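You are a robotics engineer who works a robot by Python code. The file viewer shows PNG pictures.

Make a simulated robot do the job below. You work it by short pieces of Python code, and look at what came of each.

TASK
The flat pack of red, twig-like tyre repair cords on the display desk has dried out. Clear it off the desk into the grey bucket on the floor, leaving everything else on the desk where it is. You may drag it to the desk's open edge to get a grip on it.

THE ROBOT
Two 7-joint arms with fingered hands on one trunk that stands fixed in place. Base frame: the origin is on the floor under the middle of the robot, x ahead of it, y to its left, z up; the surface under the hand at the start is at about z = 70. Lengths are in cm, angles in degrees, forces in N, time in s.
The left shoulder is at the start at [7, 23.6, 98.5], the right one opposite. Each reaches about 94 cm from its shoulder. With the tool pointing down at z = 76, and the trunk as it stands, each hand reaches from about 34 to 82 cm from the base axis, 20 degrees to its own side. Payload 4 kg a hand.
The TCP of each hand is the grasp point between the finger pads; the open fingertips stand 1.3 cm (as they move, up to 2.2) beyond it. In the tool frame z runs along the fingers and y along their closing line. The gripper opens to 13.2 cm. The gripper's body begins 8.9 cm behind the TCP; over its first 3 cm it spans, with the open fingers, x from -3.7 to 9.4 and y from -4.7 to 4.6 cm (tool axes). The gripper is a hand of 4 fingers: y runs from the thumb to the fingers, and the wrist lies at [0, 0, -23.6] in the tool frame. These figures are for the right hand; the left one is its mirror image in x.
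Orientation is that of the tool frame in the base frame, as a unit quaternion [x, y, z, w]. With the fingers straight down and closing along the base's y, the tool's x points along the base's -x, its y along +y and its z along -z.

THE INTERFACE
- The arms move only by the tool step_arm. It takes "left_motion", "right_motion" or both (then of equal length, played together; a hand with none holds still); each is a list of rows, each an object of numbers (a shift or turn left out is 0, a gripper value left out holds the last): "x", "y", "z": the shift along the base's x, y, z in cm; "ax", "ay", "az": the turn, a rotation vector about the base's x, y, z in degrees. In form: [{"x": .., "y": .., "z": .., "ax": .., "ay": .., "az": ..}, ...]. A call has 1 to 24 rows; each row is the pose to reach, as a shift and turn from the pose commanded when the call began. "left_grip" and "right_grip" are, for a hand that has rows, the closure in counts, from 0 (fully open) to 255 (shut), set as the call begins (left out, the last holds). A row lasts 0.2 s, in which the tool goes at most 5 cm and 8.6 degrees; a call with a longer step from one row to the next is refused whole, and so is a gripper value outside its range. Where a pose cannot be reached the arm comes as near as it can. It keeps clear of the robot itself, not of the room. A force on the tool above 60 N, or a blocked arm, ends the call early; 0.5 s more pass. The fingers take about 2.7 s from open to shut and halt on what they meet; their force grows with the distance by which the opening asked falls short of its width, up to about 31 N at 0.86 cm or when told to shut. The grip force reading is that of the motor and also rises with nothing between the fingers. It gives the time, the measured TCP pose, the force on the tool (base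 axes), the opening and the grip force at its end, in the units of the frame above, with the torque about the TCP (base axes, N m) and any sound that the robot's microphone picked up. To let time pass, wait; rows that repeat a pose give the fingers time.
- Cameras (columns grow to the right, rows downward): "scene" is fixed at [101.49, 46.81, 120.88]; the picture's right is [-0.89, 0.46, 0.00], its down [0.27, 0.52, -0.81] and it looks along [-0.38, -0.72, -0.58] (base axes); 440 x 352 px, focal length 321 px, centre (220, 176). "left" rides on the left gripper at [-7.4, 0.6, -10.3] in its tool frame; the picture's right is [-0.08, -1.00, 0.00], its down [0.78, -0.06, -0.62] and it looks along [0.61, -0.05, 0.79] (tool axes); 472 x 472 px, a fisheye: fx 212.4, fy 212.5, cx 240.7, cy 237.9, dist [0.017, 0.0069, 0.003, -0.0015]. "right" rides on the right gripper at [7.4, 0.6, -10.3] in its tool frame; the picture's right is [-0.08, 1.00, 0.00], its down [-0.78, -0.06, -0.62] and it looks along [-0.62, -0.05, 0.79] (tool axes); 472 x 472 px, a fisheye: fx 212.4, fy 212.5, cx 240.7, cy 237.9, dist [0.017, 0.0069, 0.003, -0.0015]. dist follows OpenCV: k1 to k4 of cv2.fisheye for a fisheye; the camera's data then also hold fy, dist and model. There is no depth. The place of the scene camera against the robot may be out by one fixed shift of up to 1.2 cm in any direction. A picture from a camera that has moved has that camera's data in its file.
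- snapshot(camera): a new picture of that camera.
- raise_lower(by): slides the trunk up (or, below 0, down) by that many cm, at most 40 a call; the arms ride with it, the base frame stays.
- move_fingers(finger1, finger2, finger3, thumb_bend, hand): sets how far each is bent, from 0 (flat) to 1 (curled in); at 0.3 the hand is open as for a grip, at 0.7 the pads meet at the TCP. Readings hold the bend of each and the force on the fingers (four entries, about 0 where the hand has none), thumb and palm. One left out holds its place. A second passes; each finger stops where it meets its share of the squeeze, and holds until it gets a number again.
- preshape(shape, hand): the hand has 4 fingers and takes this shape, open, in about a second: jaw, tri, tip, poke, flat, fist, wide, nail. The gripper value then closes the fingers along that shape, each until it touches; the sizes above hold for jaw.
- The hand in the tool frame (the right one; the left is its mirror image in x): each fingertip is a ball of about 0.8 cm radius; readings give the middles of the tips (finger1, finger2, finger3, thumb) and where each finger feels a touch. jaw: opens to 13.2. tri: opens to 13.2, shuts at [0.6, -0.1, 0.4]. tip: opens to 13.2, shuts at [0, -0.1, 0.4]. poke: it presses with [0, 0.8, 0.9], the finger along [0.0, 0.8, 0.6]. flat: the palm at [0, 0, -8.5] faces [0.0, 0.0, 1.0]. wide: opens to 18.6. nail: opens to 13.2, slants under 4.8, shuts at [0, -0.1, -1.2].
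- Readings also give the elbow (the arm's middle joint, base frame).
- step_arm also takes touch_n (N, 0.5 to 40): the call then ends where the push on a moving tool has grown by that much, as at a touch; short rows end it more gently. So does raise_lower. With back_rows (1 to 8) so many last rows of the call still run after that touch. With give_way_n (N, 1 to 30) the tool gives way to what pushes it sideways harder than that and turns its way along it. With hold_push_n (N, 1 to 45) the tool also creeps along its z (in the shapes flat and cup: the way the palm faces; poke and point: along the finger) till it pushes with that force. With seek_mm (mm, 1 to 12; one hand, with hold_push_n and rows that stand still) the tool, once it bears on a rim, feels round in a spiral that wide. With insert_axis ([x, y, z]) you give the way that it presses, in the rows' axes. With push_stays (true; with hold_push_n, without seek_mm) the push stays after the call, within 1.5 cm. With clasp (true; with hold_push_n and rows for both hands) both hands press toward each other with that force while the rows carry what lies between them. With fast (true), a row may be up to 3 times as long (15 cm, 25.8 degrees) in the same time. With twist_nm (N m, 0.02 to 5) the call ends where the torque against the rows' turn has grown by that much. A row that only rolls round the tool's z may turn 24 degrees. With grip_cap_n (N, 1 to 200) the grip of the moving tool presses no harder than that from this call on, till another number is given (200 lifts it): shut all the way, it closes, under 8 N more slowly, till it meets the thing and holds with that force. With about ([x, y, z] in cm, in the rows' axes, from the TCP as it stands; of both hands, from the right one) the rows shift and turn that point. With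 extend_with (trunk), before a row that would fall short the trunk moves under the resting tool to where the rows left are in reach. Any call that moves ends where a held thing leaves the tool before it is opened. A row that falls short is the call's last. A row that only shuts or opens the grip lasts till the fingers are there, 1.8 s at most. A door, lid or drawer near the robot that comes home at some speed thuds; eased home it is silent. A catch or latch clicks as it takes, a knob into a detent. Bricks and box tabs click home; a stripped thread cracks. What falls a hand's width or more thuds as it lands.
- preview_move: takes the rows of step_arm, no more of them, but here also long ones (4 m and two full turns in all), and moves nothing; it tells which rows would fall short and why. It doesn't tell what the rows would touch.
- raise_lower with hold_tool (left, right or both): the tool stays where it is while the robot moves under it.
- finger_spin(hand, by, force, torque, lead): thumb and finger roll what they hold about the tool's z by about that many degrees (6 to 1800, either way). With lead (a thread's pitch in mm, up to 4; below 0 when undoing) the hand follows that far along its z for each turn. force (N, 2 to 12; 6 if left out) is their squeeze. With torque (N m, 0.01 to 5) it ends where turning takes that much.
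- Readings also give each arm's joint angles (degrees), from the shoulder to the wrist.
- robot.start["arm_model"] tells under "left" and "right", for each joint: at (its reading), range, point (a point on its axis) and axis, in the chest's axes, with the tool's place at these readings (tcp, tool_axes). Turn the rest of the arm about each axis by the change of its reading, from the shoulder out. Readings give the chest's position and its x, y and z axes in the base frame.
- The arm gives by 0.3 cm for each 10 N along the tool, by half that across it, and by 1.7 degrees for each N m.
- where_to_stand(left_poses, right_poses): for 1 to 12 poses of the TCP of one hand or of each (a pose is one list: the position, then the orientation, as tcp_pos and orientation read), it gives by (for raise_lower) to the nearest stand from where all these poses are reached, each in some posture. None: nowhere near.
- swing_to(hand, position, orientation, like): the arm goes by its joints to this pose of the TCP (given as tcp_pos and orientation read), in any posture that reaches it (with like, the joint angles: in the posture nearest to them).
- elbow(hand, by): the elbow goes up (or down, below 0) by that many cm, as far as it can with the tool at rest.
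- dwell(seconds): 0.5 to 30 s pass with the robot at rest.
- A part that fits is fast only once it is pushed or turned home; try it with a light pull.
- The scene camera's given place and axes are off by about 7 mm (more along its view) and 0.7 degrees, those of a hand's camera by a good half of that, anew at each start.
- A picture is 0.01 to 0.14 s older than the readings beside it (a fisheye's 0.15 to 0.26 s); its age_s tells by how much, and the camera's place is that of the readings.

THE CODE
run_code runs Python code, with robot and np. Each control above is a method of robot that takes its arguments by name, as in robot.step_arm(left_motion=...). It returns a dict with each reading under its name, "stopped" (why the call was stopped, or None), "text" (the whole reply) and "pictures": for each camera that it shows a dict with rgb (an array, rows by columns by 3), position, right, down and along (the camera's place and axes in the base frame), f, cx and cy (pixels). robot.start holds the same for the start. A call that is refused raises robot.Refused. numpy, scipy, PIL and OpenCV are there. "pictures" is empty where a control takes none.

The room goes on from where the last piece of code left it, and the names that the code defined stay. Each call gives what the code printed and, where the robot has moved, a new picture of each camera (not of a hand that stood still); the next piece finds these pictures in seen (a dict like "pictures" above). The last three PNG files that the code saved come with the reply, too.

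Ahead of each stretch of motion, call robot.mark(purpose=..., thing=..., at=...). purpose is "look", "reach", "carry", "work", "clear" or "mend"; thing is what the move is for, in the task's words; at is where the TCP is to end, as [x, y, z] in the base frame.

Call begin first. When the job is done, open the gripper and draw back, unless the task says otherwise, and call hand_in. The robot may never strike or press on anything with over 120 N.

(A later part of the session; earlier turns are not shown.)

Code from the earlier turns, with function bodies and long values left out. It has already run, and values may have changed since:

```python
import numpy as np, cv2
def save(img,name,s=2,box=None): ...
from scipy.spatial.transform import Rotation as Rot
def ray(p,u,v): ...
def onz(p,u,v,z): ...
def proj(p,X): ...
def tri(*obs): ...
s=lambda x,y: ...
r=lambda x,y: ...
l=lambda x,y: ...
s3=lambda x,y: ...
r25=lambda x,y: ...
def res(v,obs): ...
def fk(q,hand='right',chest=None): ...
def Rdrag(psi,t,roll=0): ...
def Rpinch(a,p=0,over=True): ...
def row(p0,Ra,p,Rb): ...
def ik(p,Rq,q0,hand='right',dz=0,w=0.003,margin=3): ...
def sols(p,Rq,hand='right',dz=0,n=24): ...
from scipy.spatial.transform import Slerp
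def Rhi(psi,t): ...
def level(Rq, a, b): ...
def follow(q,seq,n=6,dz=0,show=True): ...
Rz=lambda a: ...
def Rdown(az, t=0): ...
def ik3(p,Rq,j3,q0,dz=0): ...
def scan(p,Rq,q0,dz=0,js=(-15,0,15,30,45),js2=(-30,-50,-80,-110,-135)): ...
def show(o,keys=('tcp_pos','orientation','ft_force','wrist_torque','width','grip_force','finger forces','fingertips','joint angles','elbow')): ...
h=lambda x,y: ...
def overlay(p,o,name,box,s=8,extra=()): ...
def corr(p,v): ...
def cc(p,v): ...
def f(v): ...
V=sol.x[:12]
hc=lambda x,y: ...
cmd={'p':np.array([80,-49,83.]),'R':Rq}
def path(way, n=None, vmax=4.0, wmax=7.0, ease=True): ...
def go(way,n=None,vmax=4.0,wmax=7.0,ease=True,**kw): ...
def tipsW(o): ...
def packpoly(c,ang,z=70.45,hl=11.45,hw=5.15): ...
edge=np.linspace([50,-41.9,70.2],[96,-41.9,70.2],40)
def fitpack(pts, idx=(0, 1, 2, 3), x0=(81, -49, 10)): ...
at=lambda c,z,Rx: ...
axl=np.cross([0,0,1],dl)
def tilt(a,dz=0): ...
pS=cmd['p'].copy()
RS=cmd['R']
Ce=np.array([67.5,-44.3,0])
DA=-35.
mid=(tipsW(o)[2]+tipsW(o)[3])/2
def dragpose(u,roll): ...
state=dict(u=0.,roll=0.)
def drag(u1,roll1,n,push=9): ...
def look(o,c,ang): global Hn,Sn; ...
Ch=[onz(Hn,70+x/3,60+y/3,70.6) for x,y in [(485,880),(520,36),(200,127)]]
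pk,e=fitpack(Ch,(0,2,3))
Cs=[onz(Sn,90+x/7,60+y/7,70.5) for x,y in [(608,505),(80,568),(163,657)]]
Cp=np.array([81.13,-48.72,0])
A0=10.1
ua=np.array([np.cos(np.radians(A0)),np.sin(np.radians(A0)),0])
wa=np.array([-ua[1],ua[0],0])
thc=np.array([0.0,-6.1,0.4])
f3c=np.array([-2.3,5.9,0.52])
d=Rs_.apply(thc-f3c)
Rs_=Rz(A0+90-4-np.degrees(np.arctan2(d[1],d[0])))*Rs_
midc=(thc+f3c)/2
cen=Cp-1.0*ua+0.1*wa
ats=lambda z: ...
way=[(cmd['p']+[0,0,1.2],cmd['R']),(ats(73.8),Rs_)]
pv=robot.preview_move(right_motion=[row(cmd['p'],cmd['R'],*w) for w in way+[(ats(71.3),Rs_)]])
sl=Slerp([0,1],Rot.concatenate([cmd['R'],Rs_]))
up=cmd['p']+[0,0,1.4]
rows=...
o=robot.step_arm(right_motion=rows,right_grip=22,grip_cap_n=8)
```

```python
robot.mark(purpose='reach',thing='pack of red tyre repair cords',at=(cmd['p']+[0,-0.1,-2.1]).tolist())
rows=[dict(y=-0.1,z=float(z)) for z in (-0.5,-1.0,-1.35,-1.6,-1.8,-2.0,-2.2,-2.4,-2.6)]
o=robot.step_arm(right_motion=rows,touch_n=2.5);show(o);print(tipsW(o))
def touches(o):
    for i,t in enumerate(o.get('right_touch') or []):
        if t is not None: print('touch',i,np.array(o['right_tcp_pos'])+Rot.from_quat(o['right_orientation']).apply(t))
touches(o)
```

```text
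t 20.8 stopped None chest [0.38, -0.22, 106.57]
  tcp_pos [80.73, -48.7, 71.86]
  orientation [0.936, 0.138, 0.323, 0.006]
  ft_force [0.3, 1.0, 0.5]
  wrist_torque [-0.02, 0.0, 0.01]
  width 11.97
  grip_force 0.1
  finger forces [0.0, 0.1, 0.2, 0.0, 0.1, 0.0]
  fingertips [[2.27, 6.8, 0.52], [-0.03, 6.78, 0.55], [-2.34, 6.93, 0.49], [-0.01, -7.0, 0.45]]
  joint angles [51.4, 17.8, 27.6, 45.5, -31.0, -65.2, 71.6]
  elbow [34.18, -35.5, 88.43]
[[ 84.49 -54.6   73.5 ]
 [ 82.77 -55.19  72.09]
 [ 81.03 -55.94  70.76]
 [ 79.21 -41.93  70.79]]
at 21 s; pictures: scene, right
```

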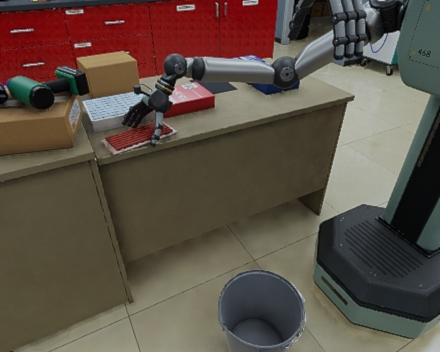

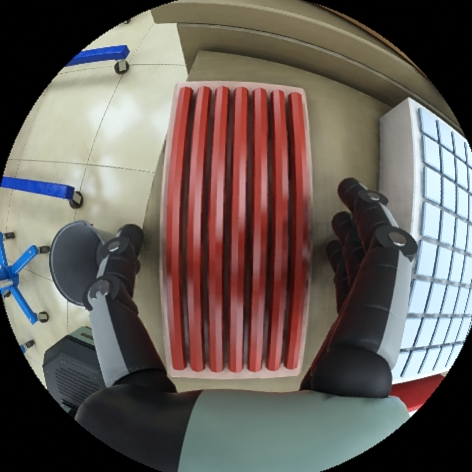

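```python
print(o['right_bend'])
robot.mark(purpose='reach',thing='pack of red tyre repair cords',at=[80.73,-48.7,72.1])
o=robot.step_arm(right_motion=[dict(z=0.25)])
o=robot.move_fingers(finger3=0.46,thumb_bend=0.46,hand='right');show(o);print(o['right_bend']);print(tipsW(o));touches(o)
```

```text
[0.33, 0.33, 0.33, 0.34]
t 22.7 stopped None chest [0.37, -0.22, 106.58]
  tcp_pos [80.64, -48.63, 72.18]
  orientation [0.936, 0.137, 0.323, 0.008]
  ft_force [-0.2, -0.3, 2.4]
  wrist_torque [-0.13, 0.0, 0.02]
  width 12.09
  grip_force 1.8
  finger forces [0.1, 0.0, 2.2, 0.0, 0.1, 0.0]
  fingertips [[2.27, 6.8, 0.52], [-0.03, 6.78, 0.55], [-2.24, 5.8, 0.72], [0.02, -6.58, 0.38]]
  joint angles [51.4, 17.7, 27.7, 46.0, -31.2, -65.6, 71.8]
  elbow [34.19, -35.3, 88.43]
  right_touch [None, None, [-2.73, 5.96, 1.26], None]
[0.33, 0.33, 0.4, 0.35]
[[ 84.38 -54.54  73.84]
 [ 82.66 -55.12  72.43]
 [ 80.85 -54.74  70.86]
 [ 79.23 -42.26  71.21]]
touch 2 [ 80.85 -54.99  70.15]
at 23 s; pictures: scene, right
```

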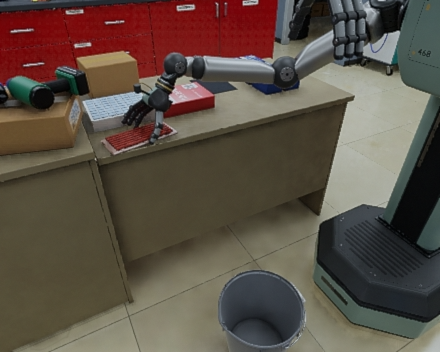

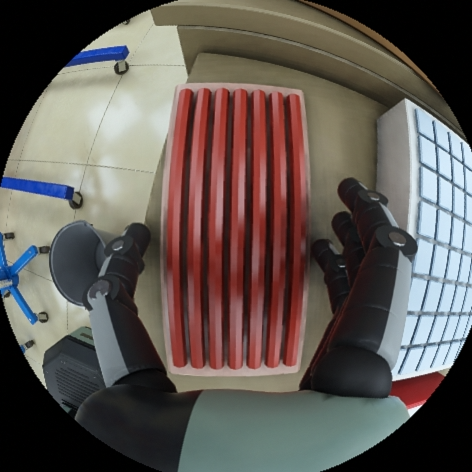

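```python
print(o['text'])
look(o,Cp,A0)
overlay(Sn,o,'b.png',(115,100,195,160),14,[packpoly(Cp,A0),edge])
```

```text
time: 22.7
left_tcp_pos: [56.05, -1.1, 107.24]
left_orientation: [0.0, 1.0, 0.002, -0.001]
left_ft_force: [0.0, -0.5, 1.0]
left_mean force: [0.1, -0.23, -0.08]
left_wrist_torque: [0.01, 0.02, 0.01]
left_width: 13.17
left_grip_force: 0.0
left_shape: jaw
left_bend: [0.3, 0.3, 0.3, 0.3]
left_finger forces: [0.1, 0.0, 0.0, 0.0, 0.0, 0.0]
left_fingertips: [[-2.27, 7.39, 0.48], [0.02, 7.34, 0.55], [2.37, 7.42, 0.51], [0.06, -7.52, 0.37]]
left_joint angles: [142.7, -12.6, -134.4, 57.6, -81.6, 71.5, -127.1]
left_elbow: [29.16, 13.9, 131.72]
right_tcp_pos: [80.64, -48.63, 72.18]
right_orientation: [0.936, 0.137, 0.323, 0.008]
right_ft_force: [-0.2, -0.3, 2.4]
right_mean force: [-0.27, 0.12, 0.5]
right_wrist_torque: [-0.13, 0.0, 0.02]
right_width: 12.09
right_grip_force: 1.8
right_shape: fingers
right_bend: [0.33, 0.33, 0.4, 0.35]
right_finger forces: [0.1, 0.0, 2.2, 0.0, 0.1, 0.0]
right_fingertips: [[2.27, 6.8, 0.52], [-0.03, 6.78, 0.55], [-2.24, 5.8, 0.72], [0.02, -6.58, 0.38]]
right_touch: [-, -, [-2.73, 5.96, 1.26], -]
right_joint angles: [51.4, 17.7, 27.7, 46.0, -31.2, -65.6, 71.8]
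right_elbow: [34.19, -35.3, 88.43]
trunk travel left (down, up): [-54.5, 39.5]
chest position: [0.37, -0.22, 106.58]
chest axes: [[1.0, -0.0001, -0.0039], [0.0001, 1.0, 0.0017], [0.0039, -0.0017, 1.0]]
at 23 s; pictures: a.png, b.png
```

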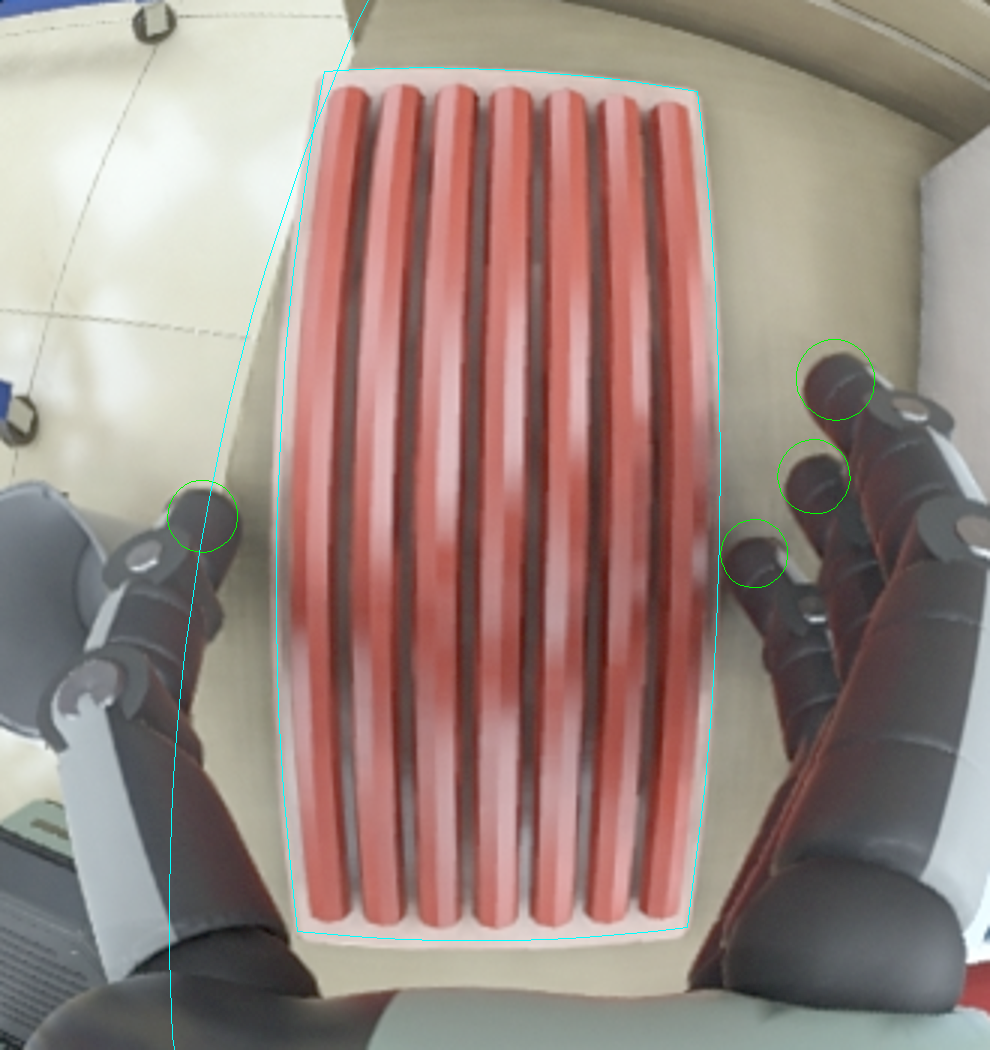

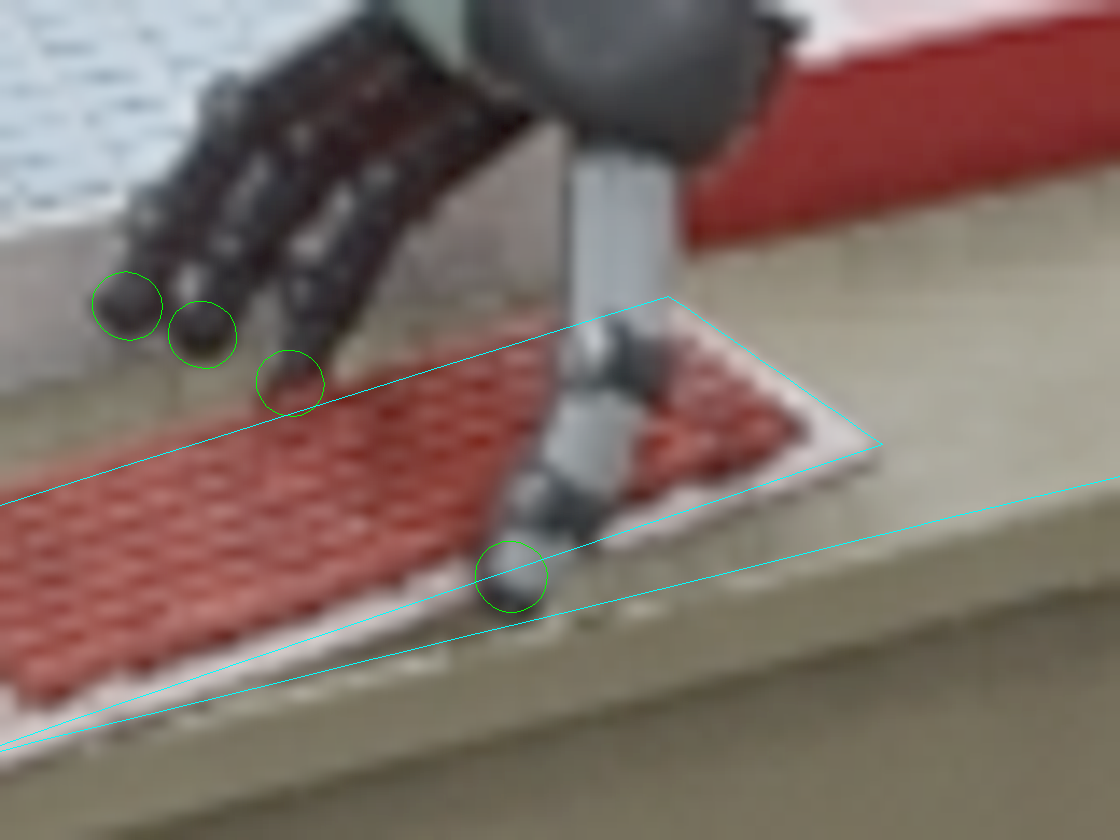

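```python
robot.mark(purpose='reach',thing='pack of red tyre repair cords',at=[80.7,-48.7,72.3])
o=robot.step_arm(right_motion=[dict(z=0.17,ax=-0.9)]*3);show(o);print(o['right_bend']);print(tipsW(o));touches(o)
```

```text
t 24.3 stopped None chest [0.41, -0.24, 106.57]
  tcp_pos [80.56, -48.91, 72.33]
  orientation [0.936, 0.139, 0.323, 0.014]
  ft_force [-0.8, 0.5, -0.7]
  wrist_torque [-0.02, -0.02, -0.01]
  width 11.6
  grip_force 2.1
  finger forces [0.0, 0.0, 1.7, 0.0, 1.6, 0.0]
  fingertips [[2.27, 6.8, 0.52], [-0.03, 6.78, 0.55], [-2.34, 5.62, 0.72], [0.01, -6.02, 0.39]]
  joint angles [50.8, 17.6, 27.3, 47.2, -31.1, -65.7, 71.9]
  elbow [33.85, -35.38, 88.18]
  right_touch [None, None, [-2.19, 4.89, 0.72], [-0.1, -5.36, 0.46]]
[0.33, 0.33, 0.41, 0.37]
[[ 84.29 -54.8   74.07]
 [ 82.58 -55.4   72.66]
 [ 80.65 -54.89  71.01]
 [ 79.29 -43.1   71.33]]
touch 2 [ 80.58 -54.15  71.01]
touch 3 [ 79.42 -43.76  71.28]
at 24 s; pictures: scene, right
```

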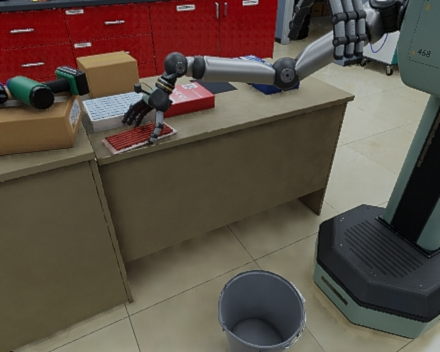

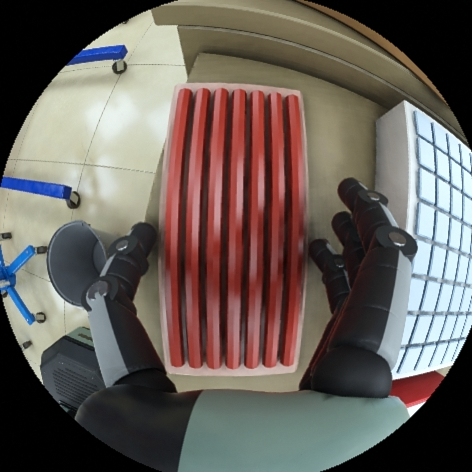

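```python
Cp=np.array([81.13,-48.8,0]);Ce=np.array([68.5,-44.4,0]);DA=-45.
pS=np.array(o['right_tcp_pos']);RS=Rot.from_quat(o['right_orientation'])
def dragpose(u):
    Z=Rz(DA*u);return Cp+(Ce-Cp)*u+Z.apply(pS-Cp),Z*RS
n=17;uu=np.arange(1,n+1)/n;uu=0.25*uu+0.75*(3*uu**2-2*uu**3)
rows=[row(pS,RS,*dragpose(u)) for u in uu]
print(robot.preview_move(right_motion=rows)['text'])
robot.mark(purpose='work',thing='pack of red tyre repair cords',at=dragpose(1)[0].tolist())
o=robot.step_arm(right_motion=rows,grip_cap_n=18);show(o);print(o['right_bend']);print(tipsW(o));touches(o)
look(o,Ce,A0+DA)
```

```text
every row is in reach
right fingertips at the last pose, as now bent (base frame): [[66.6, -50.6, 74.1], [65.0, -49.8, 72.7], [64.0, -48.0, 71.0], [71.4, -38.7, 71.3]]
t 28.6 stopped None chest [0.26, -0.17, 106.53]
  tcp_pos [68.09, -43.8, 72.41]
  orientation [0.919, -0.228, 0.293, 0.135]
  ft_force [0.1, 0.0, 1.0]
  wrist_torque [0.0, 0.03, 0.02]
  width 11.63
  grip_force 1.3
  finger forces [0.0, 0.0, 1.4, 0.1, 1.8, 0.1]
  fingertips [[2.27, 6.8, 0.52], [-0.03, 6.78, 0.55], [-2.34, 5.62, 0.72], [0.01, -6.02, 0.39]]
  joint angles [24.1, 22.8, -6.1, 93.4, 8.9, -86.8, 111.4]
  elbow [22.98, -36.97, 78.25]
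  right_touch [None, None, [-2.22, 4.95, 0.69], [-0.16, -5.28, 0.37]]
[0.33, 0.33, 0.41, 0.37]
[[ 66.6  -50.62  74.14]
 [ 64.95 -49.83  72.73]
 [ 63.94 -48.11  71.08]
 [ 71.28 -38.78  71.42]]
touch 2 [ 64.35 -47.56  71.1 ]
touch 3 [ 70.78 -39.35  71.42]
at 29 s; pictures: scene, right, a.png, b.png
```

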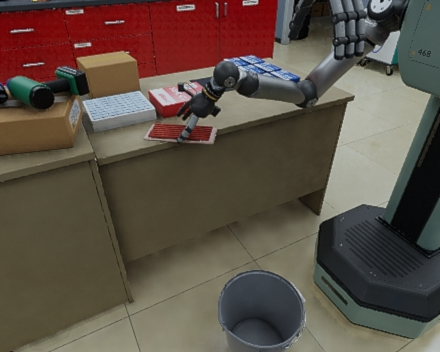

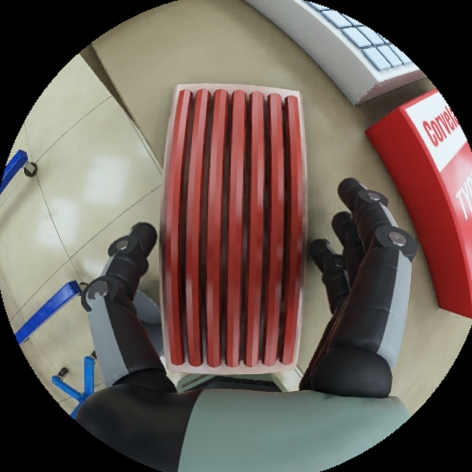

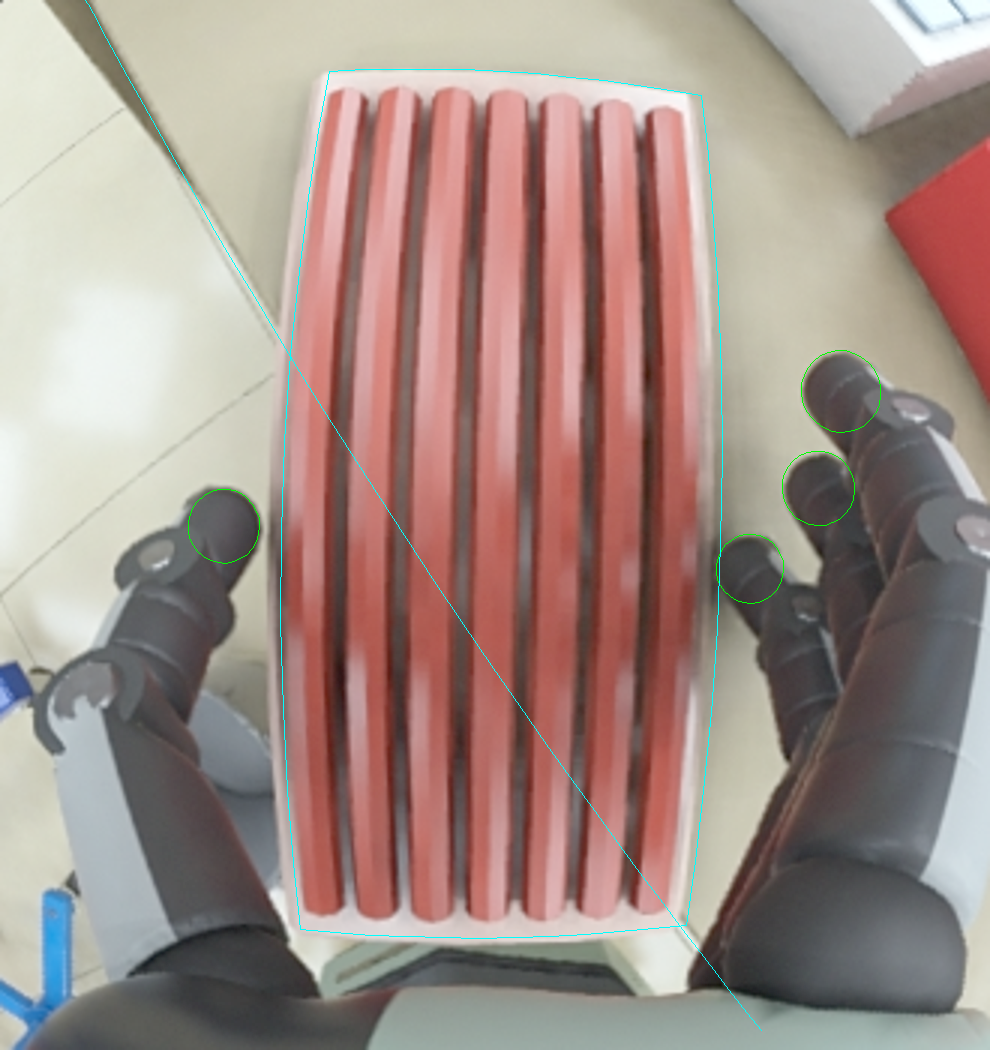

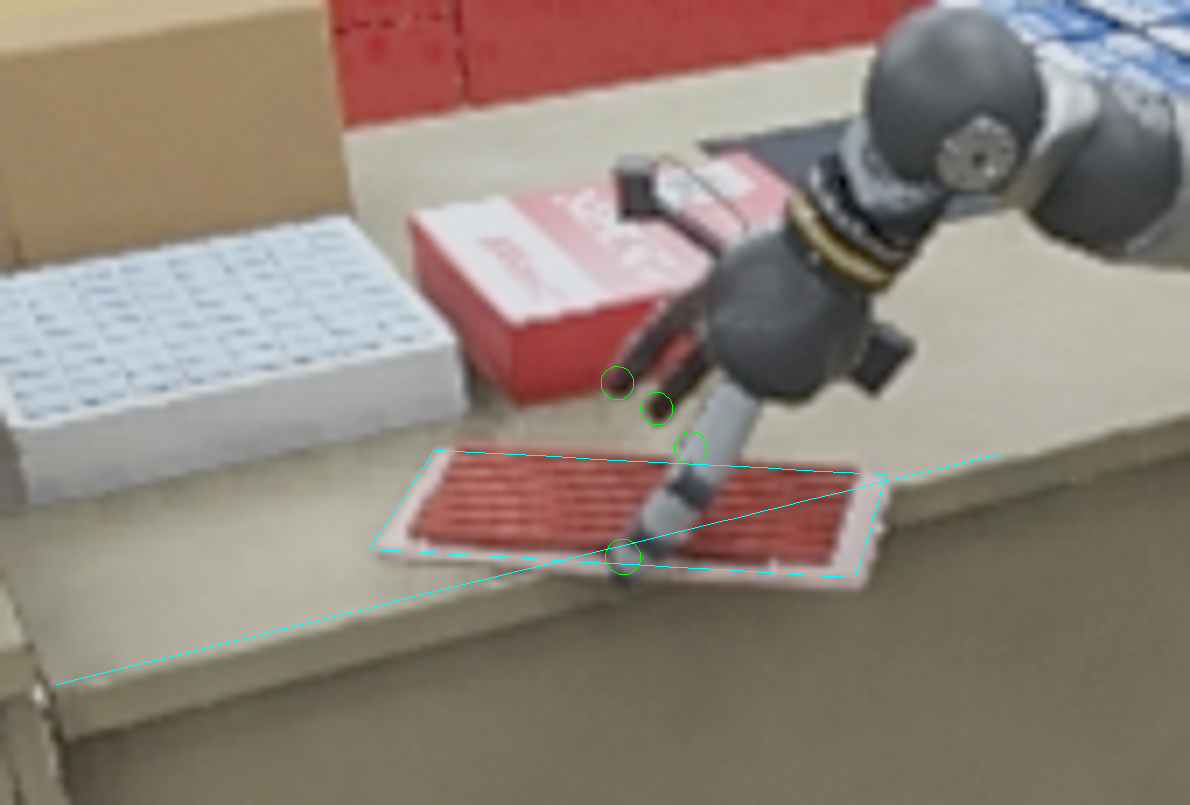

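```python
Ch=[onz(Hn,70+x/3,60+y/3,70.5) for x,y in [(290,932),(685,928),(693,92),(320,70)]];pk,e=fitpack(Ch,x0=(68,-44,-35));print(pk,e)
Cs=[onz(Sn,90+x/7,60+y/7,70.4) for x,y in [(862,587),(890,480),(435,452),(375,555)]];print(fitpack(Cs,x0=(68,-44,-35)))
Ck=np.array([pk[0],pk[1],0]);Ak=pk[2]
ua=np.array([np.cos(np.radians(Ak)),np.sin(np.radians(Ak)),0]);wa=np.array([-ua[1],ua[0],0])
PK=lambda a,c,z:Ck+a*ua+c*wa+[0,0,z]
cmd['p']=np.array(o['right_tcp_pos']);cmd['R']=Rot.from_quat(o['right_orientation'])
qn=np.array(o['right_joint angles'])
for a in (35,30,25):
    Rp=Rpinch(a);sl=Slerp([0,1],Rot.concatenate([cmd['R'],Rp]))
    way=[(cmd['p']+[0,0,3],cmd['R']),(PK(-7,2.5,77),sl(.4)),(PK(-13,2,74),sl(.8)),(PK(-14.5,1.2,70.9),Rp),(PK(-8.8,1.2,70.9),Rp)]
    print(a,robot.preview_move(right_motion=[row(cmd['p'],cmd['R'],*w) for w in way])['text'])
    if a==35: follow(qn,way,dz=8,n=4)
print('low elbow');scan(PK(-14.5,1.2,70.9),Rpinch(35),[10,3,-17,97,60,-12,-10],dz=8,js=(-15,0,10),js2=(-25,-35,-45,-60))
```

```text
[ 68.61 -44.21 -34.67] 0.12269546743320348
(array([ 68.51, -43.89, -35.32]), np.float64(0.3468372873555694))
35 every row is in reach
right fingertips at the last pose, as now bent (base frame): [[63.8, -36.6, 77.6], [62.5, -38.5, 77.6], [61.3, -40.4, 76.4], [62.5, -38.4, 64.7]]
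0.5 [ 25.  23.  -6.  94.   9. -89. 111.] 0.0 elbow [ 24. -37.  79.] wrist [ 57. -35.  93.]
1.0 [ 27.  23.  -6.  94.   8. -90. 111.] 0.0 elbow [ 24. -37.  79.] wrist [ 57. -35.  94.]
0.5 [ 28.  37. -28. 102.   8. -92. 119.] 0.0 elbow [ 23. -43.  83.] wrist [ 54. -28.  92.]
1.0 [ 40.  49. -55. 107.   1. -96. 132.] 0.0 elbow [ 25. -48.  89.] wrist [ 51. -23.  89.]
0.5 [  58.   52.  -85.  110.  -14. -101.  150.] 0.0 elbow [ 27. -49.  94.] wrist [ 46. -21.  83.]
1.0 [  68.   48. -106.  110.  -29. -108.  163.] 0.0 elbow [ 30. -47.  96.] wrist [ 42. -20.  78.]
0.5 [  82.   40. -135.  109.   -7. -109.  154.] 0.05 elbow [ 34. -44. 101.] wrist [ 40. -20.  74.]
1.0 [  83.   37. -141.  106.  -14. -109.  158.] 1.16 elbow [ 36. -43. 100.] wrist [ 39. -22.  71.]
0.5 [  83.   36. -141.  103.  -15. -107.  160.] 0.0 elbow [ 36. -43. 100.] wrist [ 40. -23.  71.]
1.0 [  84.   36. -141.   99.  -18. -103.  163.] 0.0 elbow [ 36. -43. 101.] wrist [ 43. -25.  71.]
30 every row is in reach
right fingertips at the last pose, as now bent (base frame): [[63.7, -36.4, 77.6], [62.5, -38.4, 77.6], [61.5, -40.5, 76.4], [62.5, -38.4, 64.7]]
25 every row is in reach
right fingertips at the last pose, as now bent (base frame): [[63.5, -36.3, 77.6], [62.5, -38.4, 77.6], [61.7, -40.5, 76.4], [62.5, -38.3, 64.7]]
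low elbow
    [ 13.  31. -60.  97.  90. -27.  13.] err 0.0 elbow [ 15. -39.  76.] margin -6
    [  4.  25. -45.  99.  79. -19.   9.] err 0.0 elbow [ 11. -36.  74.] margin 5
    [ -1.  19. -35. 101.  71. -13.   6.] err 0.0 elbow [  9. -33.  73.] margin 13
    [ -6.  11. -25. 102.  61.  -8.   2.] err 0.0 elbow [  6. -29.  72.] margin 23
    [ -9.   2. -15. 104.  50.  -3.  -3.] err 0.0 elbow [  4. -24.  72.] margin 25
    [-11. -13.   0. 105.  32.   3. -12.] err 0.0 elbow [  3. -16.  73.] margin 10
    [-11. -22.  10. 106.  19.   6. -19.] err 0.0 elbow [  4. -11.  74.] margin 1
at 29 s; pictures: scene
```

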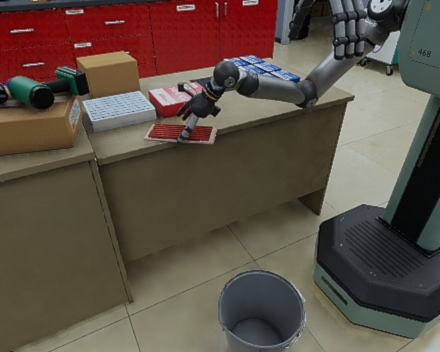

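```python
def handpts(half):
    pts=[]
    for x in (-2.3,0,2.3):
        ch_=np.array([[x,half,.5],[x,max(half+.8,0.55*half+3.6),-1.6],[x,0.45*half+4.4,-5],[x,3.5,-9.5]])
        for i in range(3): pts+=list(np.linspace(ch_[i],ch_[i+1],4))
    ch_=np.array([[0,-half-.1,.4],[0,-max(half+.9,0.55*half+3.7),-1.7],[0,-0.45*half-4.4,-5],[0,-4,-10]])
    for i in range(3): pts+=list(np.linspace(ch_[i],ch_[i+1],4))
    pts+=[[x,y,z] for x in (-3,0,4,8.4) for y in (-3.7,0,3.7) for z in (-9.9,-14)]+[[x,y,-22] for x in (-4,4) for y in (-4,4)]
    return np.array(pts)
def boxd(P_,lo,hi): return np.linalg.norm(np.maximum(0,np.maximum(np.array(lo)-P_,P_-np.array(hi))),axis=1).min()
def clear(rows,half):
    out=[]
    for k,r_ in enumerate(rows):
        p=cmd['p']+[r_['x'],r_['y'],r_['z']];Q=Rot.from_rotvec(np.radians([r_['ax'],r_['ay'],r_['az']]))*cmd['R']
        W=p+Q.apply(handpts(half[k] if np.ndim(half) else half));Lc=np.c_[(W-Ck)@ua,(W-Ck)@wa,W[:,2]]
        out.append((boxd(Lc,[-11.5,-5.2,70.1],[11.5,5.2,71.7])-1.1,boxd(W,[-10,-110,0],[97,-42,70.1])-1.1))
    return np.round(np.array(out).T,1)
Rp=Rpinch(33);sl=Slerp([0,1],Rot.concatenate([cmd['R'],Rp]))
pre=PK(-14.3,1.0,71.1);grip=PK(-8.8,1.2,70.9)
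way=[(cmd['p']+[0,0,2.6],cmd['R']),(PK(-6,1.5,77.2),sl(.3)),(PK(-12,2.2,76),sl(.65)),(pre,Rp)]
rows=path(way,vmax=3.0,wmax=7.0);print(len(rows));print(clear(rows,6.9))
carry=[(grip+[0,0.5,3],Rp),([62,-24,74],Rpinch(15,5)),([61,-10,68],Rpinch(5,42)),([60.3,-1.3,56],Rpinch(0,75))]
print(robot.preview_move(right_motion=[row(cmd['p'],cmd['R'],*w) for w in way+[(grip,Rp)]+carry])['text'])
```

```text
19
[[1.1 1.8 1.9 2.  2.  1.9 1.6 1.1 0.7 0.3 0.1 0.3 0.8 1.5 2.4 3.2 4.  4.7
  5.4]
 [2.  3.2 4.2 5.3 6.2 6.9 7.4 7.8 8.2 8.5 8.7 8.6 8.1 7.7 7.2 6.7 6.2 5.8
  5.4]]
every row is in reach
right fingertips at the last pose, as now bent (base frame): [[67.1, 1.0, 57.2], [67.1, -1.3, 57.2], [65.9, -3.6, 56.7], [54.6, -1.2, 53.9]]
at 29 s; pictures: scene
```

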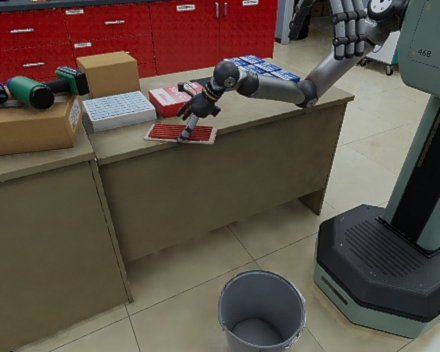

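```python
keep=dict(cmd)
w1=[(cmd['p']+[0,0,2.4],cmd['R']),(cmd['p']+[0,0,4.3]-1.2*ua,sl(.04))]
r1=[dict(x=0.,y=0.,z=0.,ax=0.,ay=0.,az=0.)]*2+path(w1,n=4,ease=False)
c1=clear(r1,6.9);print(c1)
cmd['p'],cmd['R']=w1[-1]
w2=[(PK(-7,1.8,78),sl(.3)),(PK(-13,2.0,76.3),sl(.65)),(pre,Rp)]
r2=path(w2,vmax=3.0,wmax=7.0);half=np.maximum(4.2,6.9-0.3*np.arange(len(r2)));c2=clear(r2,half);print(len(r2),c2,clear(r2,6.9)[0].min())
cmd.update(keep)
assert c2.min()>1.0
robot.mark(purpose='clear',thing='pack of red tyre repair cords',at=w1[-1][0].tolist())
o=robot.step_arm(right_motion=r1,right_grip=16);show(o)
cmd['p'],cmd['R']=w1[-1]
Sx=cc(o['pictures']['scene'],V);overlay(Sx,o,'c.png',(110,70,260,175),6,[packpoly(Ck,Ak,70.3),edge])
if not o['stopped'] and o['right_width']>11.5 and max(o['right_finger forces'])<0.6:
    robot.mark(purpose='reach',thing='pack of red tyre repair cords',at=pre.tolist())
    o=go(w2,vmax=3.0,wmax=7.0,right_grip=125);show(o);print(pre);print(tipsW(o))
    look(o,Ck,Ak)
```

```text
[[0.7 0.7 0.8 1.5 2.2 2.8]
 [0.2 0.2 1.4 2.6 3.8 4.9]]
17 [[2.9 2.9 2.8 2.6 2.4 1.9 1.4 0.9 0.7 1.  1.  1.2 1.4 1.6 2.  2.5 3. ]
 [5.5 6.2 6.8 7.4 7.9 8.  8.2 8.3 8.3 8.1 7.6 7.1 6.7 6.3 6.  5.7 5.4]] 0.6
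Traceback (most recent call last):
  File "code34", line 10, in <module>
    assert c2.min()>1.0
           ^^^^^^^^^^^^
AssertionError
at 29 s; pictures: none, as the robot has not moved
```

```python
cmd['p'],cmd['R']=w1[-1]
w2=[(PK(-8,1.8,78.3),sl(.28)),(PK(-14.3,1.8,76.5),sl(.62)),(pre,Rp)]
r2=path(w2,vmax=3.0,wmax=7.0);half=np.maximum(4.2,6.9-0.3*np.arange(len(r2)));c2=clear(r2,half);print(len(r2),c2,clear(r2,6.9)[0].min())
cmd.update(keep)
pv=robot.preview_move(right_motion=[row(cmd['p'],cmd['R'],*w) for w in w1+w2+[(grip,Rp)]+carry])['text'];print(pv)
assert c2.min()>1.2 and pv.startswith('every')
robot.mark(purpose='clear',thing='pack of red tyre repair cords',at=w1[-1][0].tolist())
o=robot.step_arm(right_motion=r1,right_grip=16);show(o)
cmd['p'],cmd['R']=w1[-1]
if not o['stopped'] and o['right_width']>11.5 and max(o['right_finger forces'])<0.6:
    robot.mark(purpose='reach',thing='pack of red tyre repair cords',at=pre.tolist())
    o=go(w2,vmax=3.0,wmax=7.0,right_grip=125);show(o);print(pre);print(tipsW(o))
look(o,Ck,Ak)
```

```text
17 [[3.  3.1 3.1 3.  2.7 2.2 1.6 1.8 2.2 2.3 2.2 2.1 2.1 2.  2.2 2.6 3. ]
 [5.6 6.4 7.1 7.8 8.2 8.4 8.5 8.6 8.6 8.4 8.1 7.6 7.2 6.7 6.3 5.8 5.4]] 1.4
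every row is in reach
right fingertips at the last pose, as now bent (base frame): [[67.1, 1.0, 57.2], [67.1, -1.3, 57.2], [65.9, -3.6, 56.7], [54.6, -1.2, 53.9]]
t 31.8 stopped None chest [0.27, -0.19, 106.52]
  tcp_pos [67.18, -43.2, 76.64]
  orientation [0.918, -0.208, 0.297, 0.159]
  ft_force [0.2, -0.2, 0.0]
  wrist_torque [0.0, -0.01, 0.01]
  width 12.33
  grip_force 0.2
  finger forces [0.0, 0.0, 0.0, 0.0, 0.0, 0.1]
  fingertips [[2.27, 6.94, 0.44], [-0.02, 7.03, 0.54], [-2.33, 7.01, 0.44], [-0.07, -7.11, 0.4]]
  joint angles [25.8, 26.1, -9.5, 98.6, 9.1, -92.8, 111.4]
  elbow [23.37, -38.35, 79.77]
t 35.7 stopped None chest [0.27, -0.18, 106.49]
  tcp_pos [57.56, -35.26, 71.03]
  orientation [0.621, 0.335, 0.339, 0.623]
  ft_force [-1.0, 0.6, -0.4]
  wrist_torque [0.01, 0.01, -0.02]
  width 6.73
  grip_force 0.1
  finger forces [0.0, 0.1, 0.0, 0.0, 0.1, 0.0]
  fingertips [[2.3, 4.07, 0.5], [0.0, 4.15, 0.53], [-2.32, 4.17, 0.51], [0.02, -4.29, 0.36]]
  joint angles [75.0, 40.7, -127.8, 106.1, -38.0, -113.6, 173.1]
  elbow [33.5, -44.32, 97.48]
[ 57.41 -35.26  71.1 ]
[[ 59.21 -33.61  75.11]
 [ 57.98 -35.55  75.18]
 [ 56.69 -37.48  75.19]
 [ 57.9  -35.44  66.74]]
at 36 s; pictures: scene, right, a.png, b.png
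```

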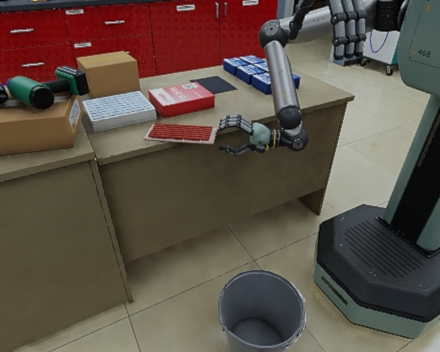

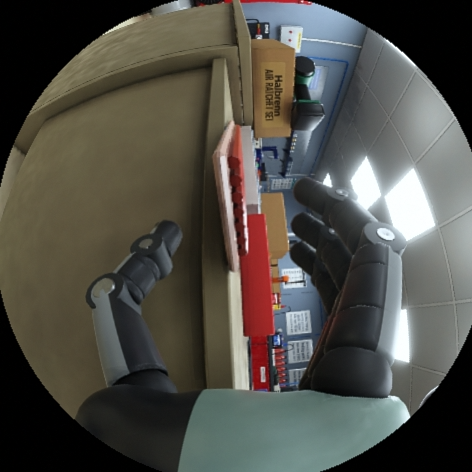

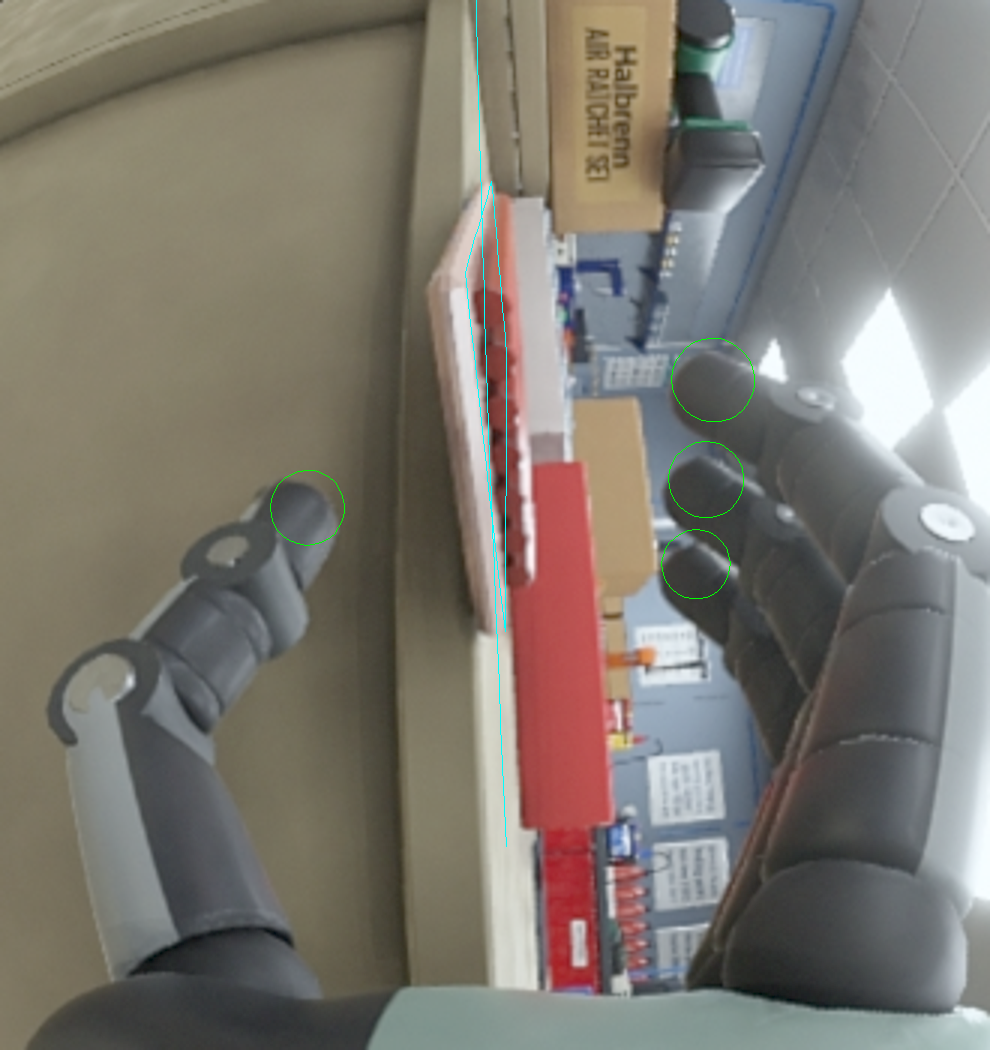

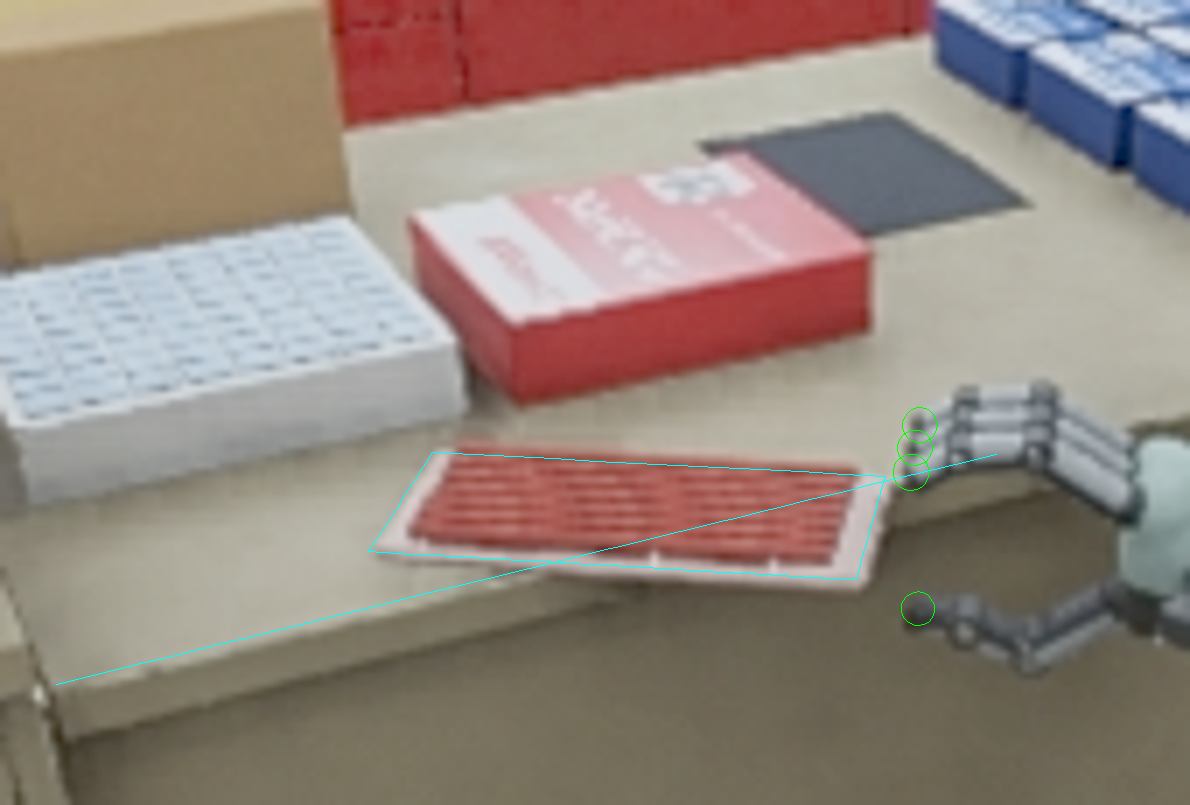

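```python
grip=PK(-8.6,1.1,70.8)
cmd['p']=pre.copy();cmd['R']=Rp
carry=[(grip+[0,0.5,3],Rp),([62,-24,74],Rpinch(15,5)),([61,-10,68],Rpinch(5,42)),([60.3,-1.3,56],Rpinch(0,75))]
pv=robot.preview_move(right_motion=[row(cmd['p'],cmd['R'],*w) for w in [(grip,Rp)]+carry])['text'];print(pv)
assert pv.startswith('every')
robot.mark(purpose='reach',thing='pack of red tyre repair cords',at=grip.tolist())
o=go([(grip,Rp)],n=5,right_grip=160);show(o);print(grip)
if not o['stopped'] and max(o['right_finger forces'])<0.6 and np.linalg.norm(np.array(o['right_tcp_pos'])-grip)<0.5:
    o=robot.step_arm(right_motion=[dict(z=0.)],right_grip=255,grip_cap_n=26);show(o);touches(o)
look(o,Ck,Ak)
```

```text
every row is in reach
right fingertips at the last pose, as now bent (base frame): [[64.4, 1.0, 56.5], [64.4, -1.3, 56.5], [64.5, -3.6, 56.5], [56.3, -1.2, 54.4]]
t 37.2 stopped None chest [0.39, -0.05, 106.59]
  tcp_pos [62.17, -38.38, 70.7]
  orientation [0.622, 0.334, 0.339, 0.622]
  ft_force [-0.2, 0.5, 0.4]
  wrist_torque [0.04, -0.02, 0.02]
  width 4.9
  grip_force 0.1
  finger forces [0.0, 0.0, 0.1, 0.1, 0.0, 0.1]
  fingertips [[2.3, 3.33, 0.49], [0.08, 3.27, 0.46], [-2.31, 3.36, 0.54], [0.0, -3.4, 0.26]]
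  joint angles [82.8, 36.7, -138.4, 98.6, -31.2, -103.1, 173.6]
  elbow [35.62, -42.6, 100.76]
[ 62.16 -38.42  70.8 ]
t 39.3 stopped None chest [0.37, -0.04, 106.59]
  tcp_pos [62.18, -38.41, 70.75]
  orientation [0.621, 0.334, 0.339, 0.623]
  ft_force [0.5, -1.0, 1.4]
  wrist_torque [-0.03, -0.11, 0.01]
  width 1.5
  grip_force 26.7
  finger forces [8.6, 8.6, 8.3, 0.1, 23.4, 0.1]
  fingertips [[2.22, 1.56, 0.47], [-0.04, 1.52, 0.56], [-2.3, 1.46, 0.55], [0.0, -1.48, 0.33]]
  joint angles [82.8, 36.7, -138.5, 98.5, -31.2, -103.1, 173.6]
  elbow [35.62, -42.6, 100.76]
  right_touch [[2.24, 0.91, 0.51], [-0.03, 1.04, 0.49], [-2.23, 0.92, 0.49], [0.0, -0.81, 0.25]]
touch 0 [ 63.83 -36.81  71.67]
touch 1 [ 62.57 -38.7   71.79]
touch 2 [ 61.36 -40.55  71.66]
touch 3 [ 62.4  -38.55  69.94]
at 39 s; pictures: scene, right, a.png, b.png
```

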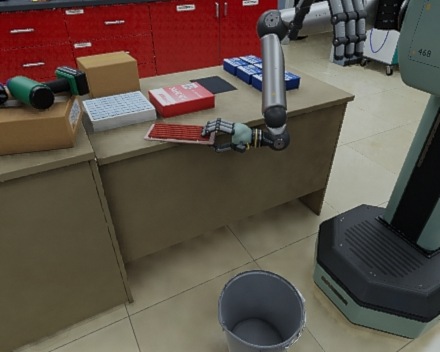

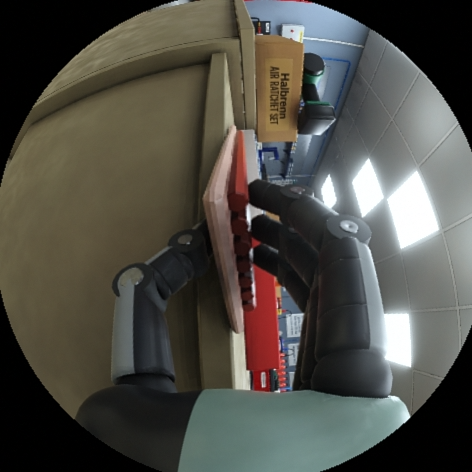

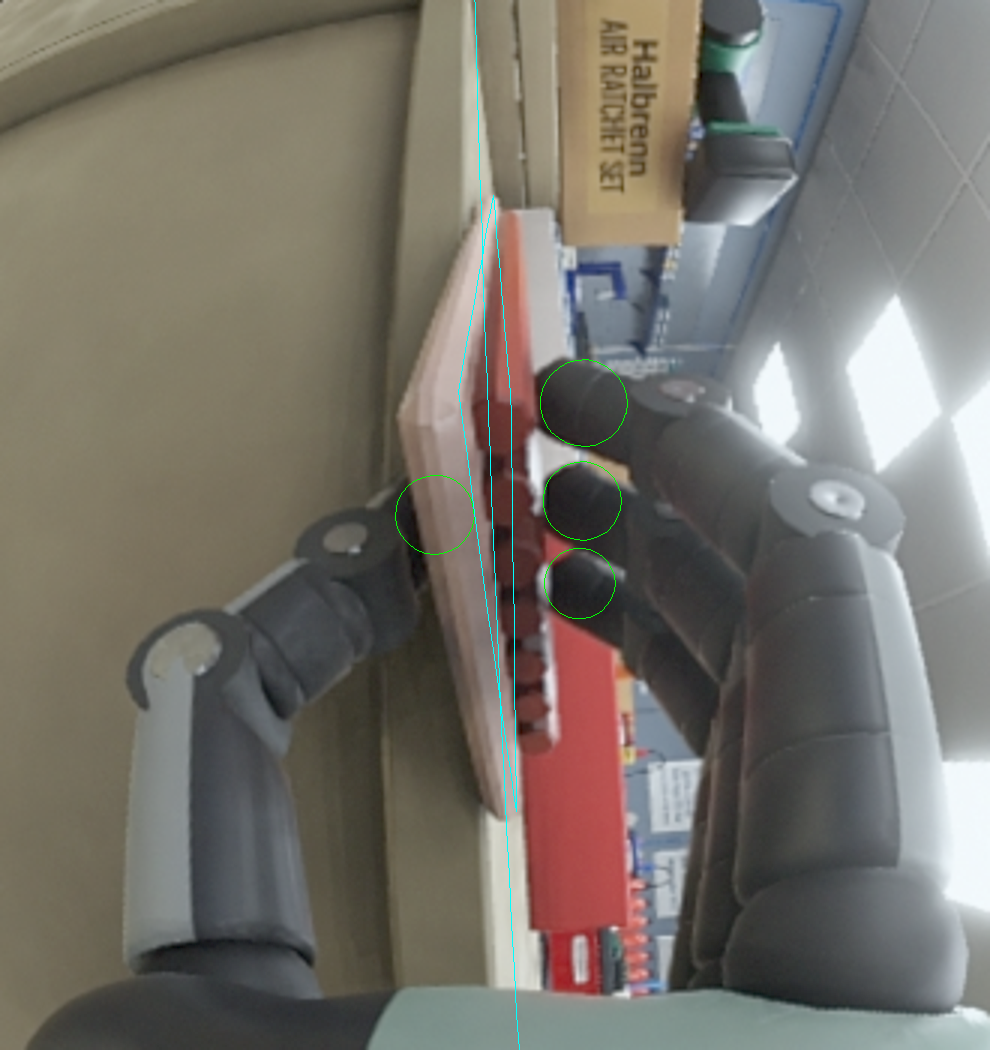

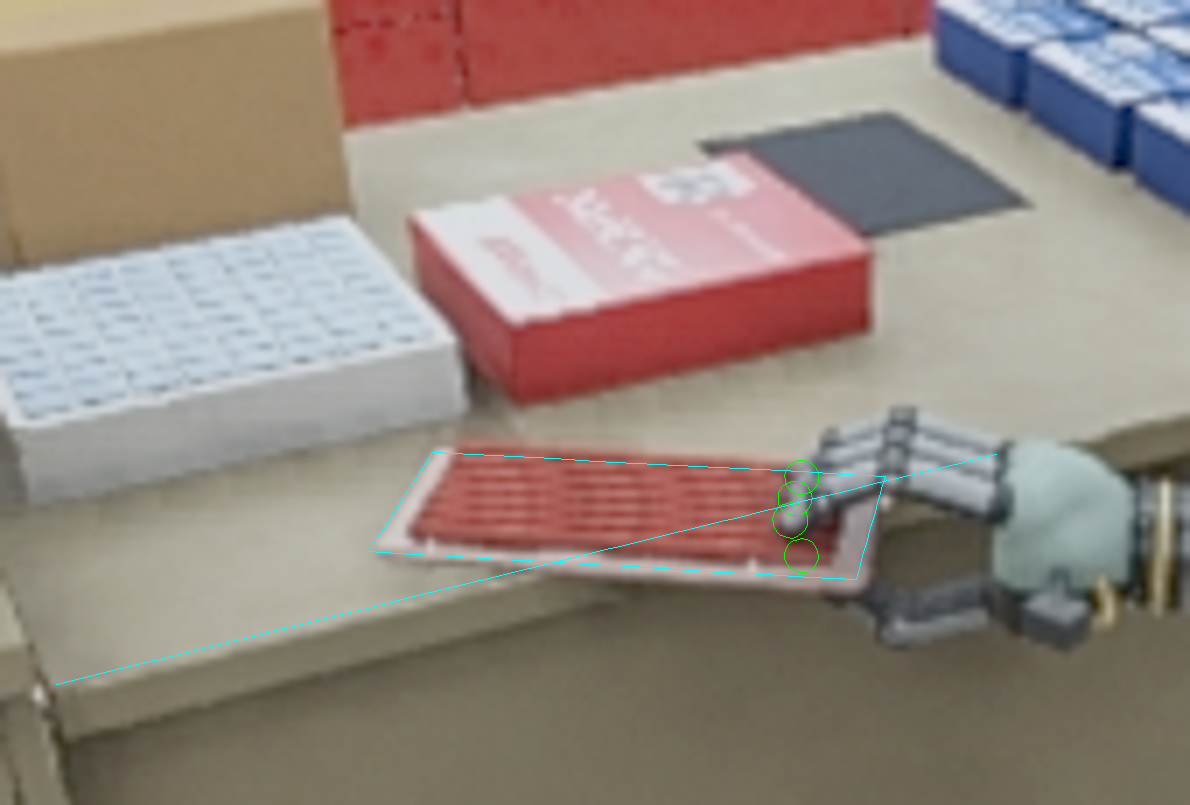

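```python
robot.mark(purpose='carry',thing='pack of red tyre repair cords',at=(grip+[0,1,4]).tolist())
o=go([(grip+[0,1,4],Rpinch(31))],n=5);show(o);touches(o)
look(o,Ck,Ak)
```

```text
t 40.7 stopped None chest [0.39, -0.07, 106.59]
  tcp_pos [62.16, -37.44, 74.87]
  orientation [0.617, 0.347, 0.347, 0.615]
  ft_force [0.1, 0.3, -3.4]
  wrist_torque [0.1, 0.13, 0.01]
  width 1.48
  grip_force 26.0
  finger forces [9.3, 8.9, 8.8, 0.1, 28.7, 0.1]
  fingertips [[2.3, 1.6, 0.54], [-0.03, 1.58, 0.62], [-2.24, 1.59, 0.51], [0.04, -1.35, 0.2]]
  joint angles [88.5, 39.6, -138.4, 105.8, -33.0, -103.4, 171.4]
  elbow [35.03, -44.2, 103.52]
  right_touch [[2.28, 0.99, 0.35], [0.0, 1.05, 0.46], [-2.23, 0.95, 0.48], [-0.08, -0.82, 0.35]]
touch 0 [ 63.64 -35.67  75.86]
touch 1 [ 62.55 -37.68  75.92]
touch 2 [ 61.42 -39.6   75.82]
touch 3 [ 62.42 -37.69  74.05]
at 41 s; pictures: scene, right, a.png, b.png
```

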